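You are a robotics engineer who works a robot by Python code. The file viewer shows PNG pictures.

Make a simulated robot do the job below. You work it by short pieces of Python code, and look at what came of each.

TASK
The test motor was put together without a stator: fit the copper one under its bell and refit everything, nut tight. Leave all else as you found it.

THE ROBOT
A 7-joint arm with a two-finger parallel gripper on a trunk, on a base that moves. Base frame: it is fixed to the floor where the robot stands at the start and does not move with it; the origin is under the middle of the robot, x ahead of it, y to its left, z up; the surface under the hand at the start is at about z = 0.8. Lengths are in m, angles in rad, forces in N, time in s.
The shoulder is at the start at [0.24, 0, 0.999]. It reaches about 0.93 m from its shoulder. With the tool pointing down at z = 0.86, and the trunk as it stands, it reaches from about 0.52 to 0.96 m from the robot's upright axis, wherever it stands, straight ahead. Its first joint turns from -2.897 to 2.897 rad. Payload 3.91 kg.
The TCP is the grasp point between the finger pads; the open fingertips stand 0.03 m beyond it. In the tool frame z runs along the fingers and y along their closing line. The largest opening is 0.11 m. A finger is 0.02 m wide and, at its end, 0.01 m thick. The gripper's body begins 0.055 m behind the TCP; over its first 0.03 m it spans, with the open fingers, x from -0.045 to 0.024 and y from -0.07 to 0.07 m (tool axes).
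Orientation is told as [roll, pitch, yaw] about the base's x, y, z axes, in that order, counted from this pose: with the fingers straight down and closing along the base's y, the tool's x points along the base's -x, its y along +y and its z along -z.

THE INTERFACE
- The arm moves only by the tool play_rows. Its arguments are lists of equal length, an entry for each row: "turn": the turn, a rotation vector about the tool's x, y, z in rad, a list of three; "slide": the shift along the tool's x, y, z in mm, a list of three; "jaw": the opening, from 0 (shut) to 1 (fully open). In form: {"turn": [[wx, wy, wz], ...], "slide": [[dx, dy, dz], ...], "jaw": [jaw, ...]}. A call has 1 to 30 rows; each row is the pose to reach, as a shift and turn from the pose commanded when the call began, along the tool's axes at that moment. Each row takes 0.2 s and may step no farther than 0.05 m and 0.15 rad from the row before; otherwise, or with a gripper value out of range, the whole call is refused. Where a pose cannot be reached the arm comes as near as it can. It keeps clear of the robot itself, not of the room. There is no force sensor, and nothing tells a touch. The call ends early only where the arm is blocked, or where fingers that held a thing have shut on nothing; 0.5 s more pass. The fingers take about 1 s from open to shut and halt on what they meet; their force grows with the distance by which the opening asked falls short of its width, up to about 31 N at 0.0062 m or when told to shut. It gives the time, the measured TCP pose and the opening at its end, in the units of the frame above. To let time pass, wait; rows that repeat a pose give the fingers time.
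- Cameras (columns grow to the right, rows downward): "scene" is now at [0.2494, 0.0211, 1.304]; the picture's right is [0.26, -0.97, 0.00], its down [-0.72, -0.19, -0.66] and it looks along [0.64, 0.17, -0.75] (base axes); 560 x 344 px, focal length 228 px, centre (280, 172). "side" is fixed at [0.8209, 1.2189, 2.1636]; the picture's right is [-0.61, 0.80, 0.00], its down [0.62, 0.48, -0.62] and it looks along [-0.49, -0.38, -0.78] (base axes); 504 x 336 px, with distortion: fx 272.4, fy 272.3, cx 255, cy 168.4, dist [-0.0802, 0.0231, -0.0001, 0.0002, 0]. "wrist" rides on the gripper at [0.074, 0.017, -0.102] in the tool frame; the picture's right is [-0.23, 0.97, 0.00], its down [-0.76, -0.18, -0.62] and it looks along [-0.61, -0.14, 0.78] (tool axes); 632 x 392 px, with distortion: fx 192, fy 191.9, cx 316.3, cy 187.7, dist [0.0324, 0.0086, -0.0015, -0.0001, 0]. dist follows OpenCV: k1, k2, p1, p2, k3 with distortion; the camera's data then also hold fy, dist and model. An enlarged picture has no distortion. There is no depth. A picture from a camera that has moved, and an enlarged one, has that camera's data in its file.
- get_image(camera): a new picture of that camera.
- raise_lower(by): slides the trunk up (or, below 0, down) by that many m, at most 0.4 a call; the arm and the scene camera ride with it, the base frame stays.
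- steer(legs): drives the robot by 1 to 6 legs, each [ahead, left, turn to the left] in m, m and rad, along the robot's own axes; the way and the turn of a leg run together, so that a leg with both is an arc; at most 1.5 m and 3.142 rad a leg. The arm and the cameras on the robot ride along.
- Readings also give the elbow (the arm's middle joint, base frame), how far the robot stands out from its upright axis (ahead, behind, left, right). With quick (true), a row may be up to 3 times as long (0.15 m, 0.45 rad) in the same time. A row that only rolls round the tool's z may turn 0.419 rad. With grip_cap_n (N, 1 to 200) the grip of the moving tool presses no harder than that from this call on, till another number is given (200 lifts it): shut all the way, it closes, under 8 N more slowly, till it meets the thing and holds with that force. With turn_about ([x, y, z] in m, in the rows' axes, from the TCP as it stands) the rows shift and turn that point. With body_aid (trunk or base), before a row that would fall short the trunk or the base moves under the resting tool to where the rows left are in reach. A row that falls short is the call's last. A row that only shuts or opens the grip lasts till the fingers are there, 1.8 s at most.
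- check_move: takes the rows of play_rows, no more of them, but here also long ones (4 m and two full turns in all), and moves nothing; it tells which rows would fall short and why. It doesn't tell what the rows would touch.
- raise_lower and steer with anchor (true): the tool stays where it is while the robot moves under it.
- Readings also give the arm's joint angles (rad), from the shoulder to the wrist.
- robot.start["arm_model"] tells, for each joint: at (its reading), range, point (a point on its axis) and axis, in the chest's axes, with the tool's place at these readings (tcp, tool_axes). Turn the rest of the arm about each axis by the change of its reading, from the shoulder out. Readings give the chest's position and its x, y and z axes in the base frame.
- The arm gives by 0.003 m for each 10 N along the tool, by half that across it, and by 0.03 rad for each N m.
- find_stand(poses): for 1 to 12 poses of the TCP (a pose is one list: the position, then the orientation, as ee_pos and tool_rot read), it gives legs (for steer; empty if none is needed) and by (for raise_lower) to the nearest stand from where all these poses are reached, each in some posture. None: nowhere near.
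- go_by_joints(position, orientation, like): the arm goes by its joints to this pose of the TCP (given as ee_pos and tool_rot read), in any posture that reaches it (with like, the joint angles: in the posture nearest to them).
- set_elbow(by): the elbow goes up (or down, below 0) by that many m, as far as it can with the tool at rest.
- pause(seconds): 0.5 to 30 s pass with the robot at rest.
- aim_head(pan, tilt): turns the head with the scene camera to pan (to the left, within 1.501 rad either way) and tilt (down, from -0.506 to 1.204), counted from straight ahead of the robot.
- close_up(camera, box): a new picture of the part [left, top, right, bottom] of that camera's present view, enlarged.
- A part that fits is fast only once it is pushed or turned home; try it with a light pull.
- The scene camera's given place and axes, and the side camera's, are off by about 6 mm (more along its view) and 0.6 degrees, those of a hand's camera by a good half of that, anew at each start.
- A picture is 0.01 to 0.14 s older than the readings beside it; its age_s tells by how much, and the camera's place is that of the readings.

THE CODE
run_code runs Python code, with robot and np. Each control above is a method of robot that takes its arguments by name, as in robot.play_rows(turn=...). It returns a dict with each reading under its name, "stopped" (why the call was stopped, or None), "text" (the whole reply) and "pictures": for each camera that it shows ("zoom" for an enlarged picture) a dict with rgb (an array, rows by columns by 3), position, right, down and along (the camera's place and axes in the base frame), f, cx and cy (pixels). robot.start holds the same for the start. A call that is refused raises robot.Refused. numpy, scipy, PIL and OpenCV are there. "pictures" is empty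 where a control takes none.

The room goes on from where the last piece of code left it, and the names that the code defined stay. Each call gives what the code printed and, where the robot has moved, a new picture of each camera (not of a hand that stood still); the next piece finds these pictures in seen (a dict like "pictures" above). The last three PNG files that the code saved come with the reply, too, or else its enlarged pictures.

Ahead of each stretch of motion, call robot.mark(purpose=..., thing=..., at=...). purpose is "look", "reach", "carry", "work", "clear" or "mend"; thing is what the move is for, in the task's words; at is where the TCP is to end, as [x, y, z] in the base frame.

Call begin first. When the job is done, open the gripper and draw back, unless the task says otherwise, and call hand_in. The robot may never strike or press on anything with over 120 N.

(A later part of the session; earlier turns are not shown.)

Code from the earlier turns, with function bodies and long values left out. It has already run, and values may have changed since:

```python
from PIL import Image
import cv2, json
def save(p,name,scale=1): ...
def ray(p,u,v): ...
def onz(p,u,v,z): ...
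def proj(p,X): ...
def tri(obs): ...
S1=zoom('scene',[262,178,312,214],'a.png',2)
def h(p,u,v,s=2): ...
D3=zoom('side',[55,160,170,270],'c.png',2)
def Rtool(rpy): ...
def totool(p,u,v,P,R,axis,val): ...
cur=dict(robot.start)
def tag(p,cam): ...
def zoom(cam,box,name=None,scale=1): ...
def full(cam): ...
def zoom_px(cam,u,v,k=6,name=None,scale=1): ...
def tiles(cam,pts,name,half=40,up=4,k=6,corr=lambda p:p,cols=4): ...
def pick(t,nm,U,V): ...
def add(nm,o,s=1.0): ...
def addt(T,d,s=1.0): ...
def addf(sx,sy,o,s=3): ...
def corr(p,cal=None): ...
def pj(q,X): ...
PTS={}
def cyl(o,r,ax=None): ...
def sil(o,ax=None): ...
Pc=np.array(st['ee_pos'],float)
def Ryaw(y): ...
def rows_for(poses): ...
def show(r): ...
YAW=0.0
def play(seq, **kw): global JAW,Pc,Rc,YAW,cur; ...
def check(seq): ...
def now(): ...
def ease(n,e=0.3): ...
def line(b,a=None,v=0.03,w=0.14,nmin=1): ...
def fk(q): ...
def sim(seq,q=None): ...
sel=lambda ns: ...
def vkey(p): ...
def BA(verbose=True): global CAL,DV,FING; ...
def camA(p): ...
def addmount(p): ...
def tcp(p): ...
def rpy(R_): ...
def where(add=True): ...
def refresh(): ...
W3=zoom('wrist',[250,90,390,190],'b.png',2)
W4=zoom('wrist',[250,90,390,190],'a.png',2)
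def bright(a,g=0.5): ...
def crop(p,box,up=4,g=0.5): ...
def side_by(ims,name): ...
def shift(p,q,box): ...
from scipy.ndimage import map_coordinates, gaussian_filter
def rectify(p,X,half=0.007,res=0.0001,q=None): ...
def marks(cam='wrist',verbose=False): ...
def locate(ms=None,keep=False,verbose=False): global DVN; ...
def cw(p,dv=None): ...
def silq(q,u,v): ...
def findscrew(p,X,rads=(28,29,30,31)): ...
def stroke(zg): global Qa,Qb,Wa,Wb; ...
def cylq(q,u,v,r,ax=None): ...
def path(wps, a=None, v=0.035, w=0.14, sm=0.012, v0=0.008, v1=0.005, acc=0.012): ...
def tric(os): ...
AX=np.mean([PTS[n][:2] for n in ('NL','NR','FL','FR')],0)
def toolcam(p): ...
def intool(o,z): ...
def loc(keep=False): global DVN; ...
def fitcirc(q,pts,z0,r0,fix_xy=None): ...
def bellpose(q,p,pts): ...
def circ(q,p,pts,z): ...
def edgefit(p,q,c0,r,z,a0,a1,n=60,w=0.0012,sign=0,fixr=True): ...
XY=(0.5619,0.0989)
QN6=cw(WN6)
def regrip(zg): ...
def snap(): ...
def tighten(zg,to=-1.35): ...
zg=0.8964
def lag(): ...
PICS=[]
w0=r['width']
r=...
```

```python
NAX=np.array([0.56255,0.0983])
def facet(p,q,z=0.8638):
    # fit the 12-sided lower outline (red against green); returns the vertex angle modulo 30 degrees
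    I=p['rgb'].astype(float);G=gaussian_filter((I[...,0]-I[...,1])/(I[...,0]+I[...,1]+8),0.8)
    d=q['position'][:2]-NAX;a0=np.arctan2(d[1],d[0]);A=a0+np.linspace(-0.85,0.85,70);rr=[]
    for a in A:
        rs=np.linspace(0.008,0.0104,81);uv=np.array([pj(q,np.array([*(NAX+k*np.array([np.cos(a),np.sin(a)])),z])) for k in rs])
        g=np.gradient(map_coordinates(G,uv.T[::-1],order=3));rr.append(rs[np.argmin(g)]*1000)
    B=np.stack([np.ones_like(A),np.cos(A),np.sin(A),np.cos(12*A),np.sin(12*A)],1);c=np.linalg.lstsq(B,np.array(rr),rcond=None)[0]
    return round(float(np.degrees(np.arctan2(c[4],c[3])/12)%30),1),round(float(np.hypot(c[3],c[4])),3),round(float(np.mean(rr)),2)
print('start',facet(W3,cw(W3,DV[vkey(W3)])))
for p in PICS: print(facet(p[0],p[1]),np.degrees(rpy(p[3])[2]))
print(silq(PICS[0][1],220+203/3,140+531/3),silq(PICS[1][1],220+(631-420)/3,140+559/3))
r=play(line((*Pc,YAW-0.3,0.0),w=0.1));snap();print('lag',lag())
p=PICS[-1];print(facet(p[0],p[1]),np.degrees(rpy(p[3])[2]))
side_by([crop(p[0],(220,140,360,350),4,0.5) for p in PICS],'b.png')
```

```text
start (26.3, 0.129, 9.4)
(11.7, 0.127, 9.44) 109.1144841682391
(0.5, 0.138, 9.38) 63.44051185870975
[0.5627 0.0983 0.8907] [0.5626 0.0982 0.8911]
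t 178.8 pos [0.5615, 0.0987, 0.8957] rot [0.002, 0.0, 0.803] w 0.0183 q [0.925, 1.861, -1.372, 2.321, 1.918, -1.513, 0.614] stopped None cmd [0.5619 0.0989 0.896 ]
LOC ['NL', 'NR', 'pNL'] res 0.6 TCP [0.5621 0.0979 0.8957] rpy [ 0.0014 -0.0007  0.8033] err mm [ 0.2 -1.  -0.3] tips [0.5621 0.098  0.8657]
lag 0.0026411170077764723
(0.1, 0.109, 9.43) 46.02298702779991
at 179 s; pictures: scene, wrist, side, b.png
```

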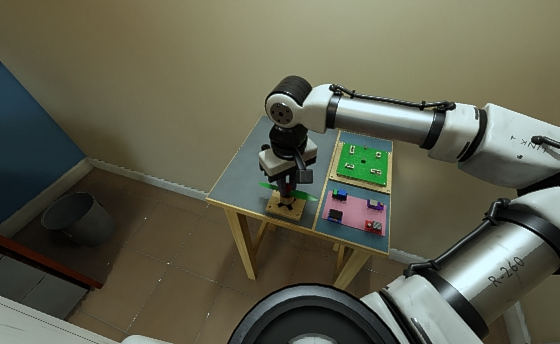

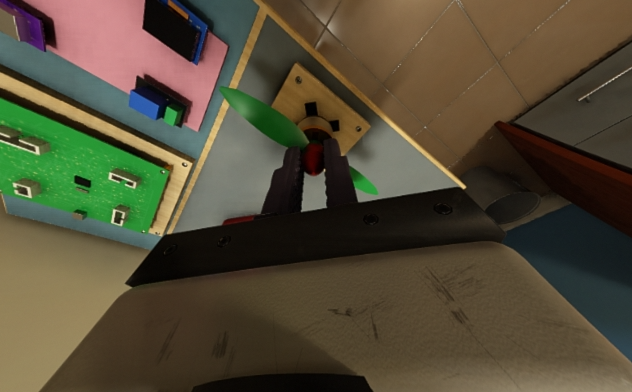

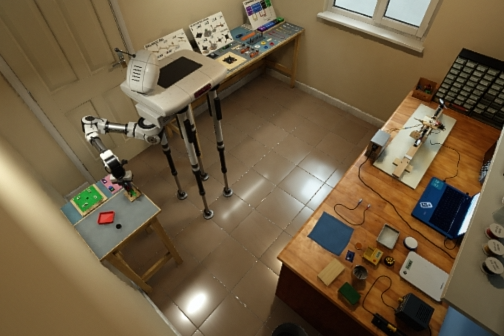

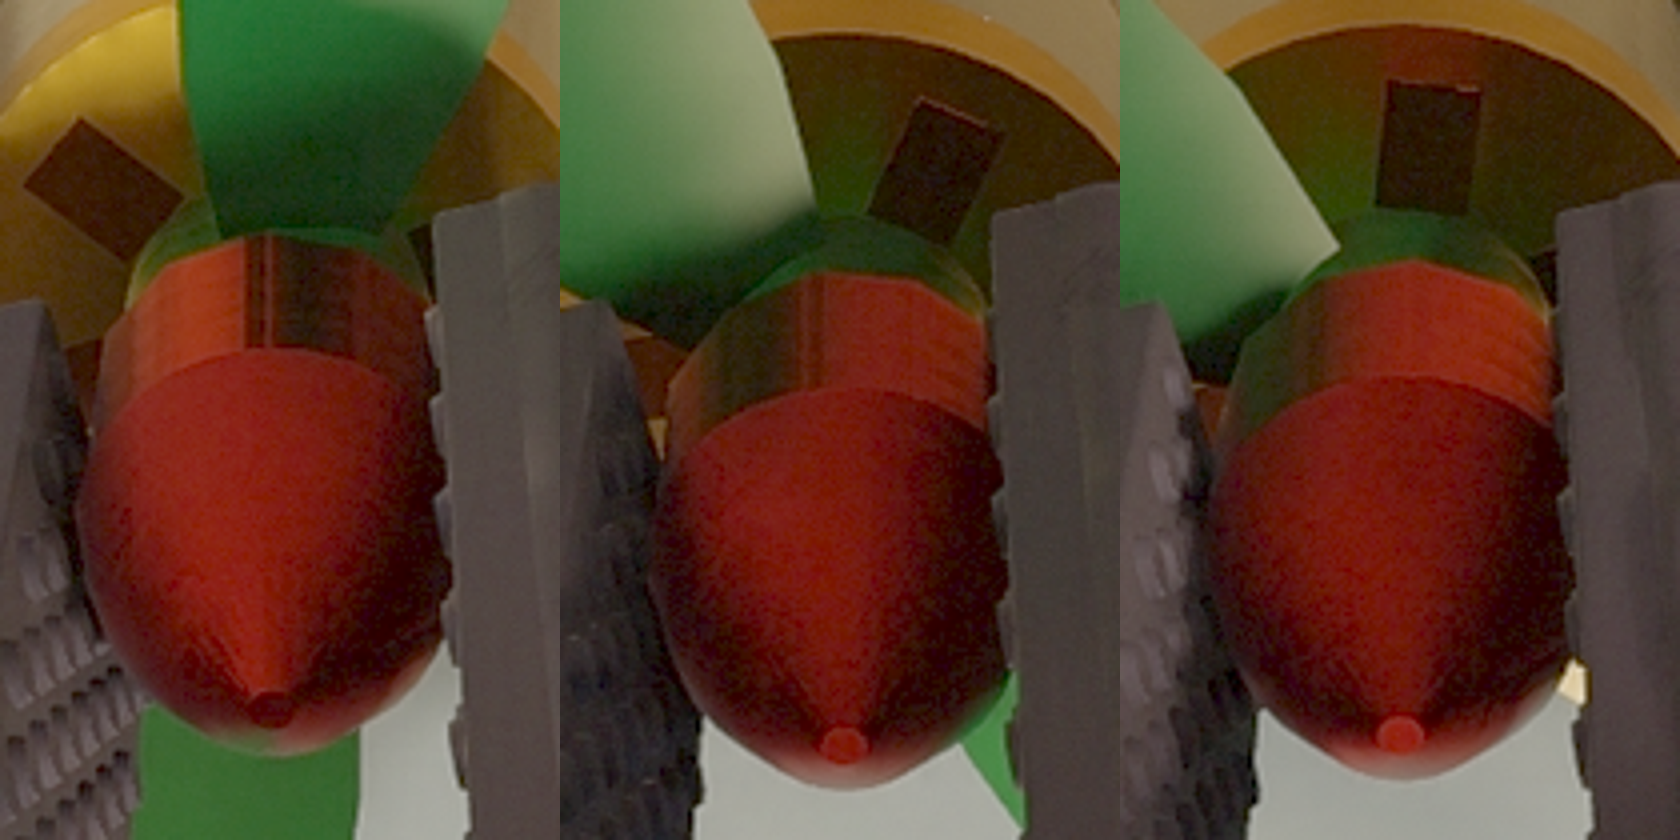

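```python
r=play(line((*Pc,YAW-0.68,0.0),w=0.14));snap();print('lag',lag())
p=PICS[-1];print(facet(p[0],p[1]),np.degrees(rpy(p[3])[2]))
side_by([crop(p[0],(220,140,360,350),4,0.5) for p in PICS[-2:]],'b.png')
```

```text
t 180.4 pos [0.5617, 0.0979, 0.8958] rot [0.003, 0.002, 0.124] w 0.0178 q [0.93, 1.888, -1.384, 2.321, 1.93, -1.485, 1.279] stopped None cmd [0.5619 0.0989 0.896 ]
LOC ['NL', 'NR', 'pNL', 'pNR'] res 2.3 TCP [0.5623 0.0983 0.8959] rpy [0.0022 0.0006 0.126 ] err mm [ 0.4 -0.6 -0.1] tips [0.5622 0.0984 0.8659]
lag 0.003996528470276761
(1.6, 0.133, 9.39) 7.219723874721732
at 180 s; pictures: scene, wrist, side, b.png
```

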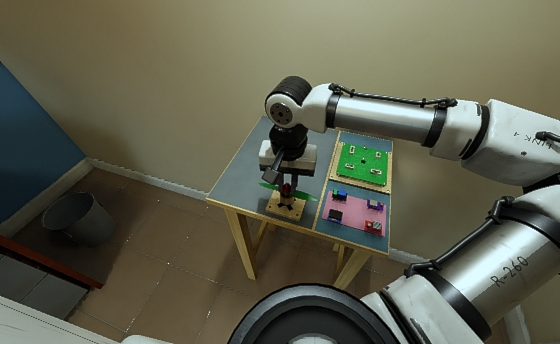

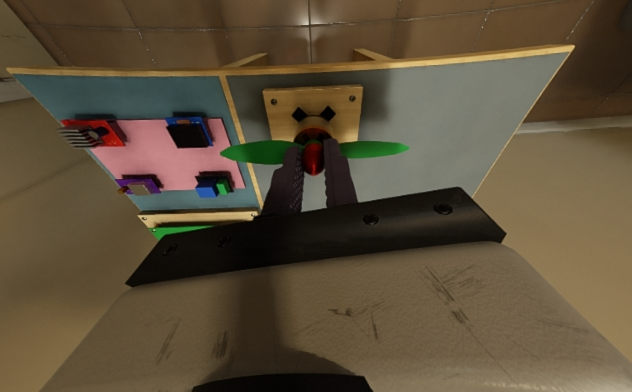

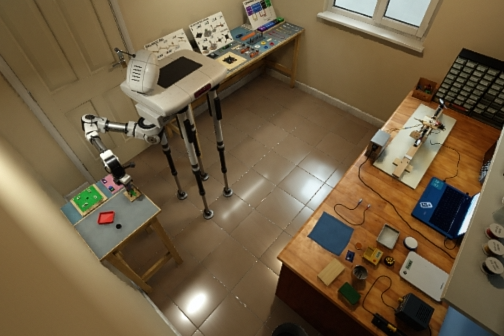

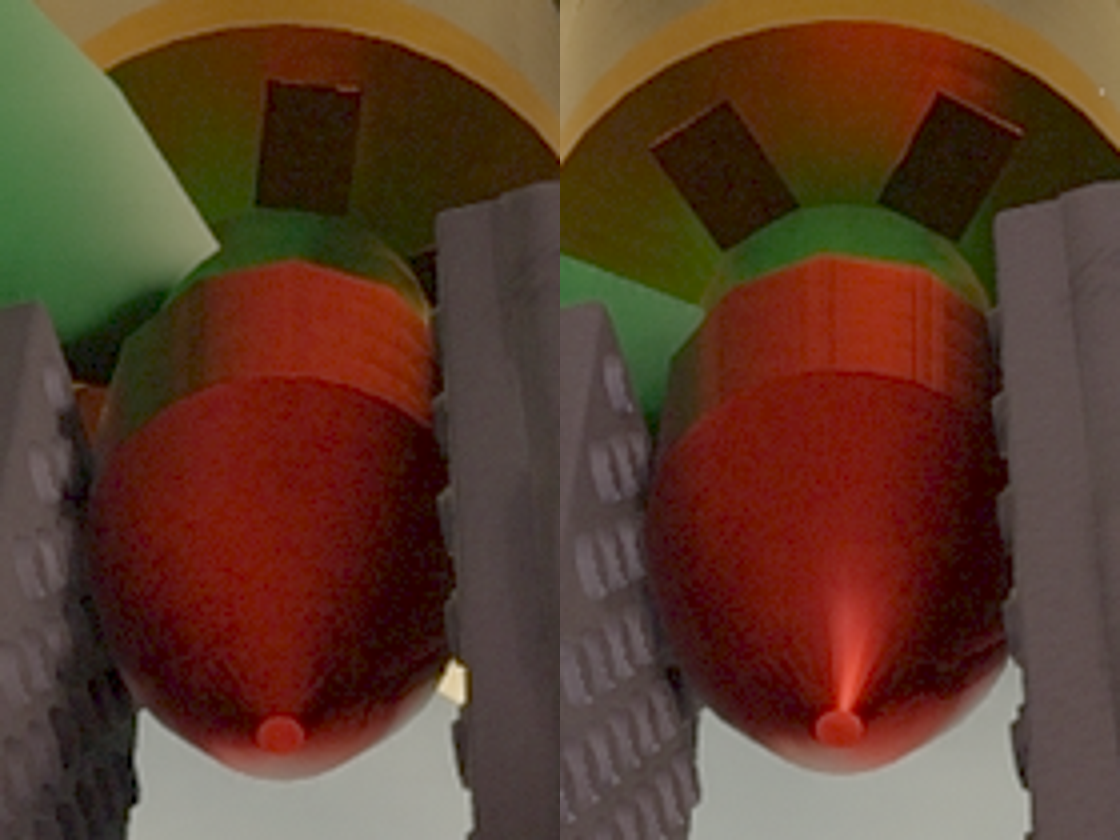

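```python
robot.mark(purpose='clear',thing='nut',at=[0.562,0.098,1.01])
r=play([(*Pc,YAW,0.4)]+path([(*Pc[:2],1.01,YAW,1.0)],a=(*Pc,YAW,0.4)))
SE=zoom('scene',[262,178,312,214]);DE=zoom('side',[55,160,170,270])
def sub(p,q,box):
    a=cv2.cvtColor(p['rgb'],cv2.COLOR_RGB2LAB).astype(np.float32);b=cv2.cvtColor(q['rgb'],cv2.COLOR_RGB2LAB).astype(np.float32)
    m=cv2.matchTemplate(b,a[box[1]:box[3],box[0]:box[2]],cv2.TM_CCOEFF_NORMED);_,mx,_,(x,y)=cv2.minMaxLoc(m)
    f=lambda l,c,r:0.5*(l-r)/(l-2*c+r)
    return np.round([x-box[0]+f(m[y,x-1],m[y,x],m[y,x+1]),y-box[1]+f(m[y-1,x],m[y,x],m[y+1,x]),mx],2)
for n,b in (('nut',(235,32,328,100)),('nut base',(255,125,305,155)),('screw',(100,258,135,292)),('arm',(280,270,345,318)),('bell',(225,170,320,220))): print(n,sub(S1,SE,b))
side_by([Image.fromarray(p['rgb']).resize((840,516),Image.LANCZOS) for p in (S1,SE)],'a.png')
side_by([Image.fromarray(p['rgb']).resize((756,498),Image.LANCZOS) for p in (D3,DE)],'b.png')
loc();WE=zoom('wrist',[262,75,368,141],'c.png',2);print(facet(WE,cw(WE)),(pj(cw(WE),PTS['tip0'])+.5)*2-.5)
```

```text
t 183.2 pos [0.5608, 0.0975, 1.0098] rot [0.004, -0.005, 0.114] w 0.1099 q [0.92, 1.936, -1.101, 2.169, 2.136, -1.716, 1.265] stopped None cmd [0.5619 0.0989 1.01  ]
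nut [0.13 0.1  0.99]
nut base [0.65 0.22 0.98]
screw [0.04 0.23 0.92]
arm [-0.63  0.58  0.96]
bell [ 0.45 56.58  0.54]
LOC ['NL', 'NR', 'FL', 'pNL', 'pNR'] res 1.8 TCP [0.5616 0.0979 1.01  ] rpy [ 0.0025 -0.0056  0.1152] err mm [-0.3 -1.  -0. ] tips [0.5617 0.098  0.98  ]
(2.8, 0.11, 9.4) [627.4016 487.8933]
at 183 s; pictures: scene, wrist, side, a.png, b.png, c.png
```

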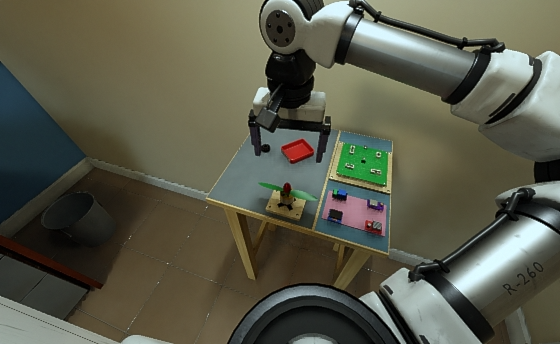

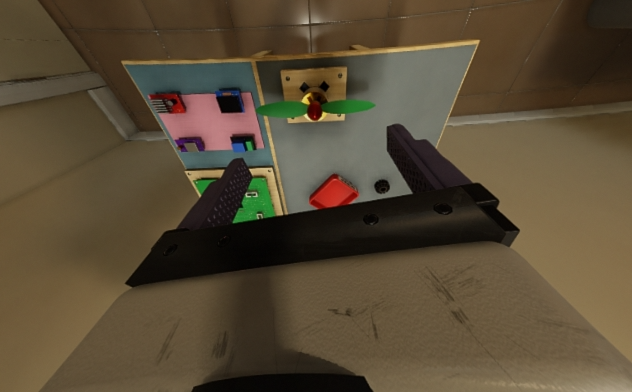

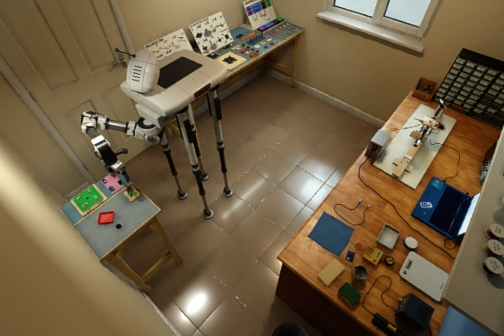

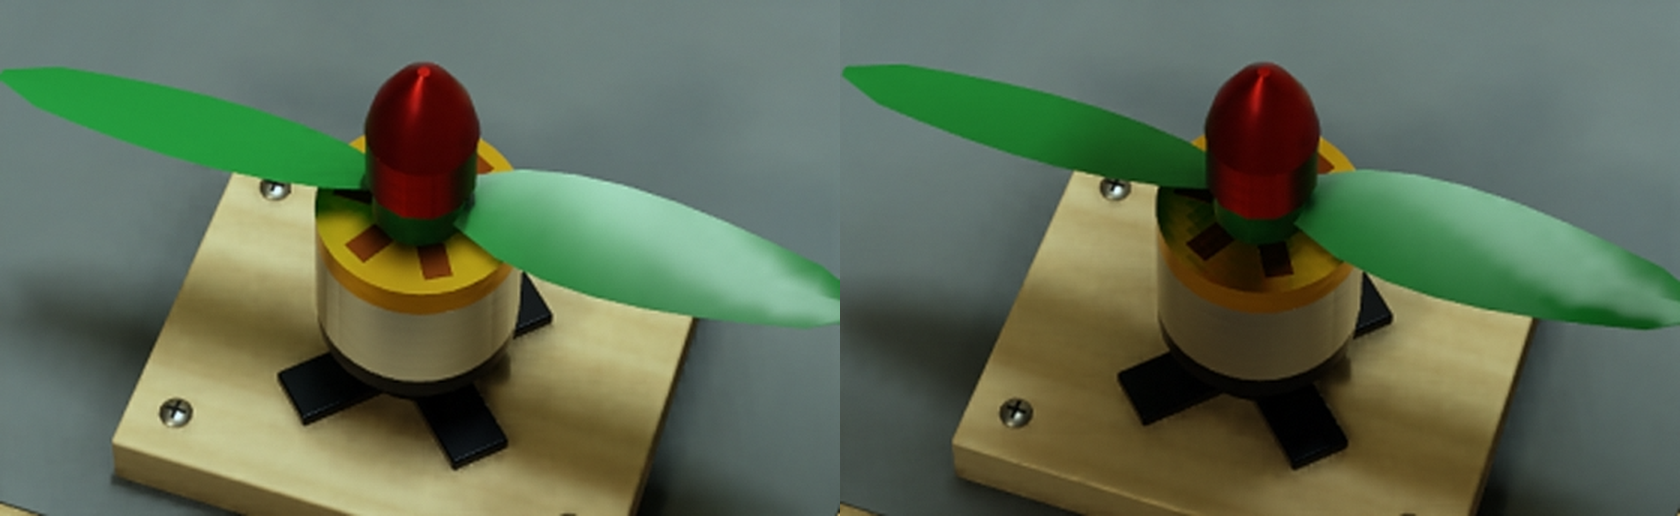

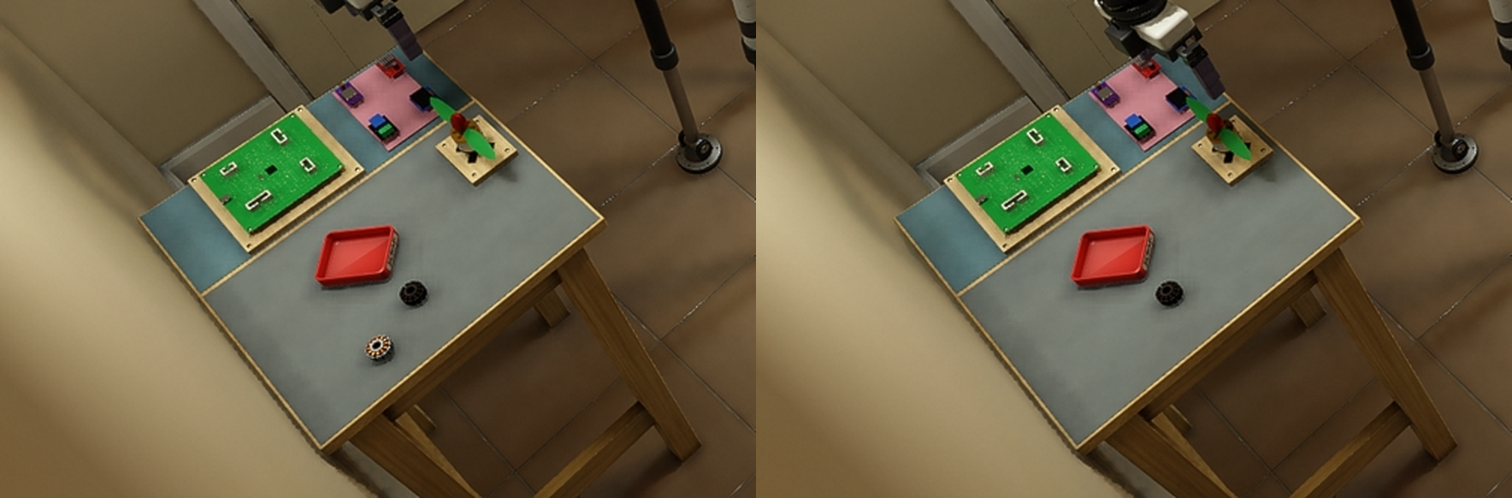

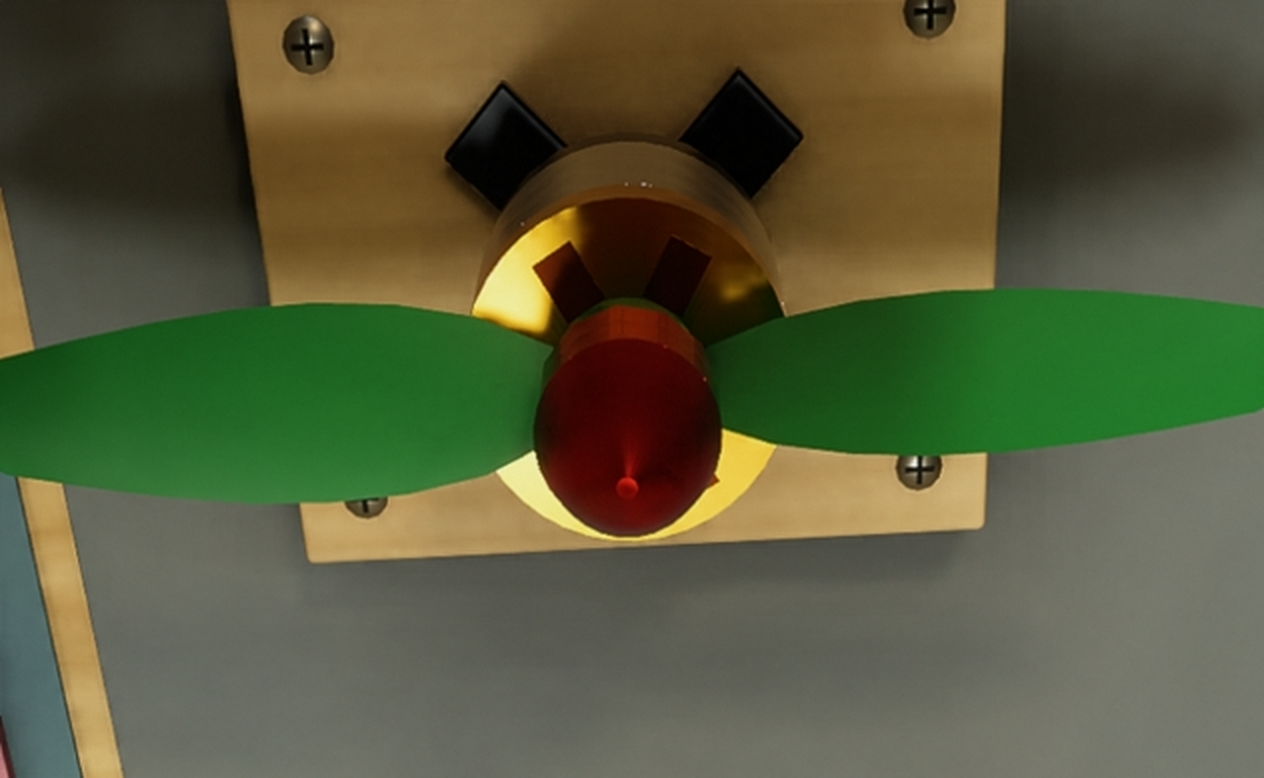

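Request:
hand_in()

```text
Handed in.
```

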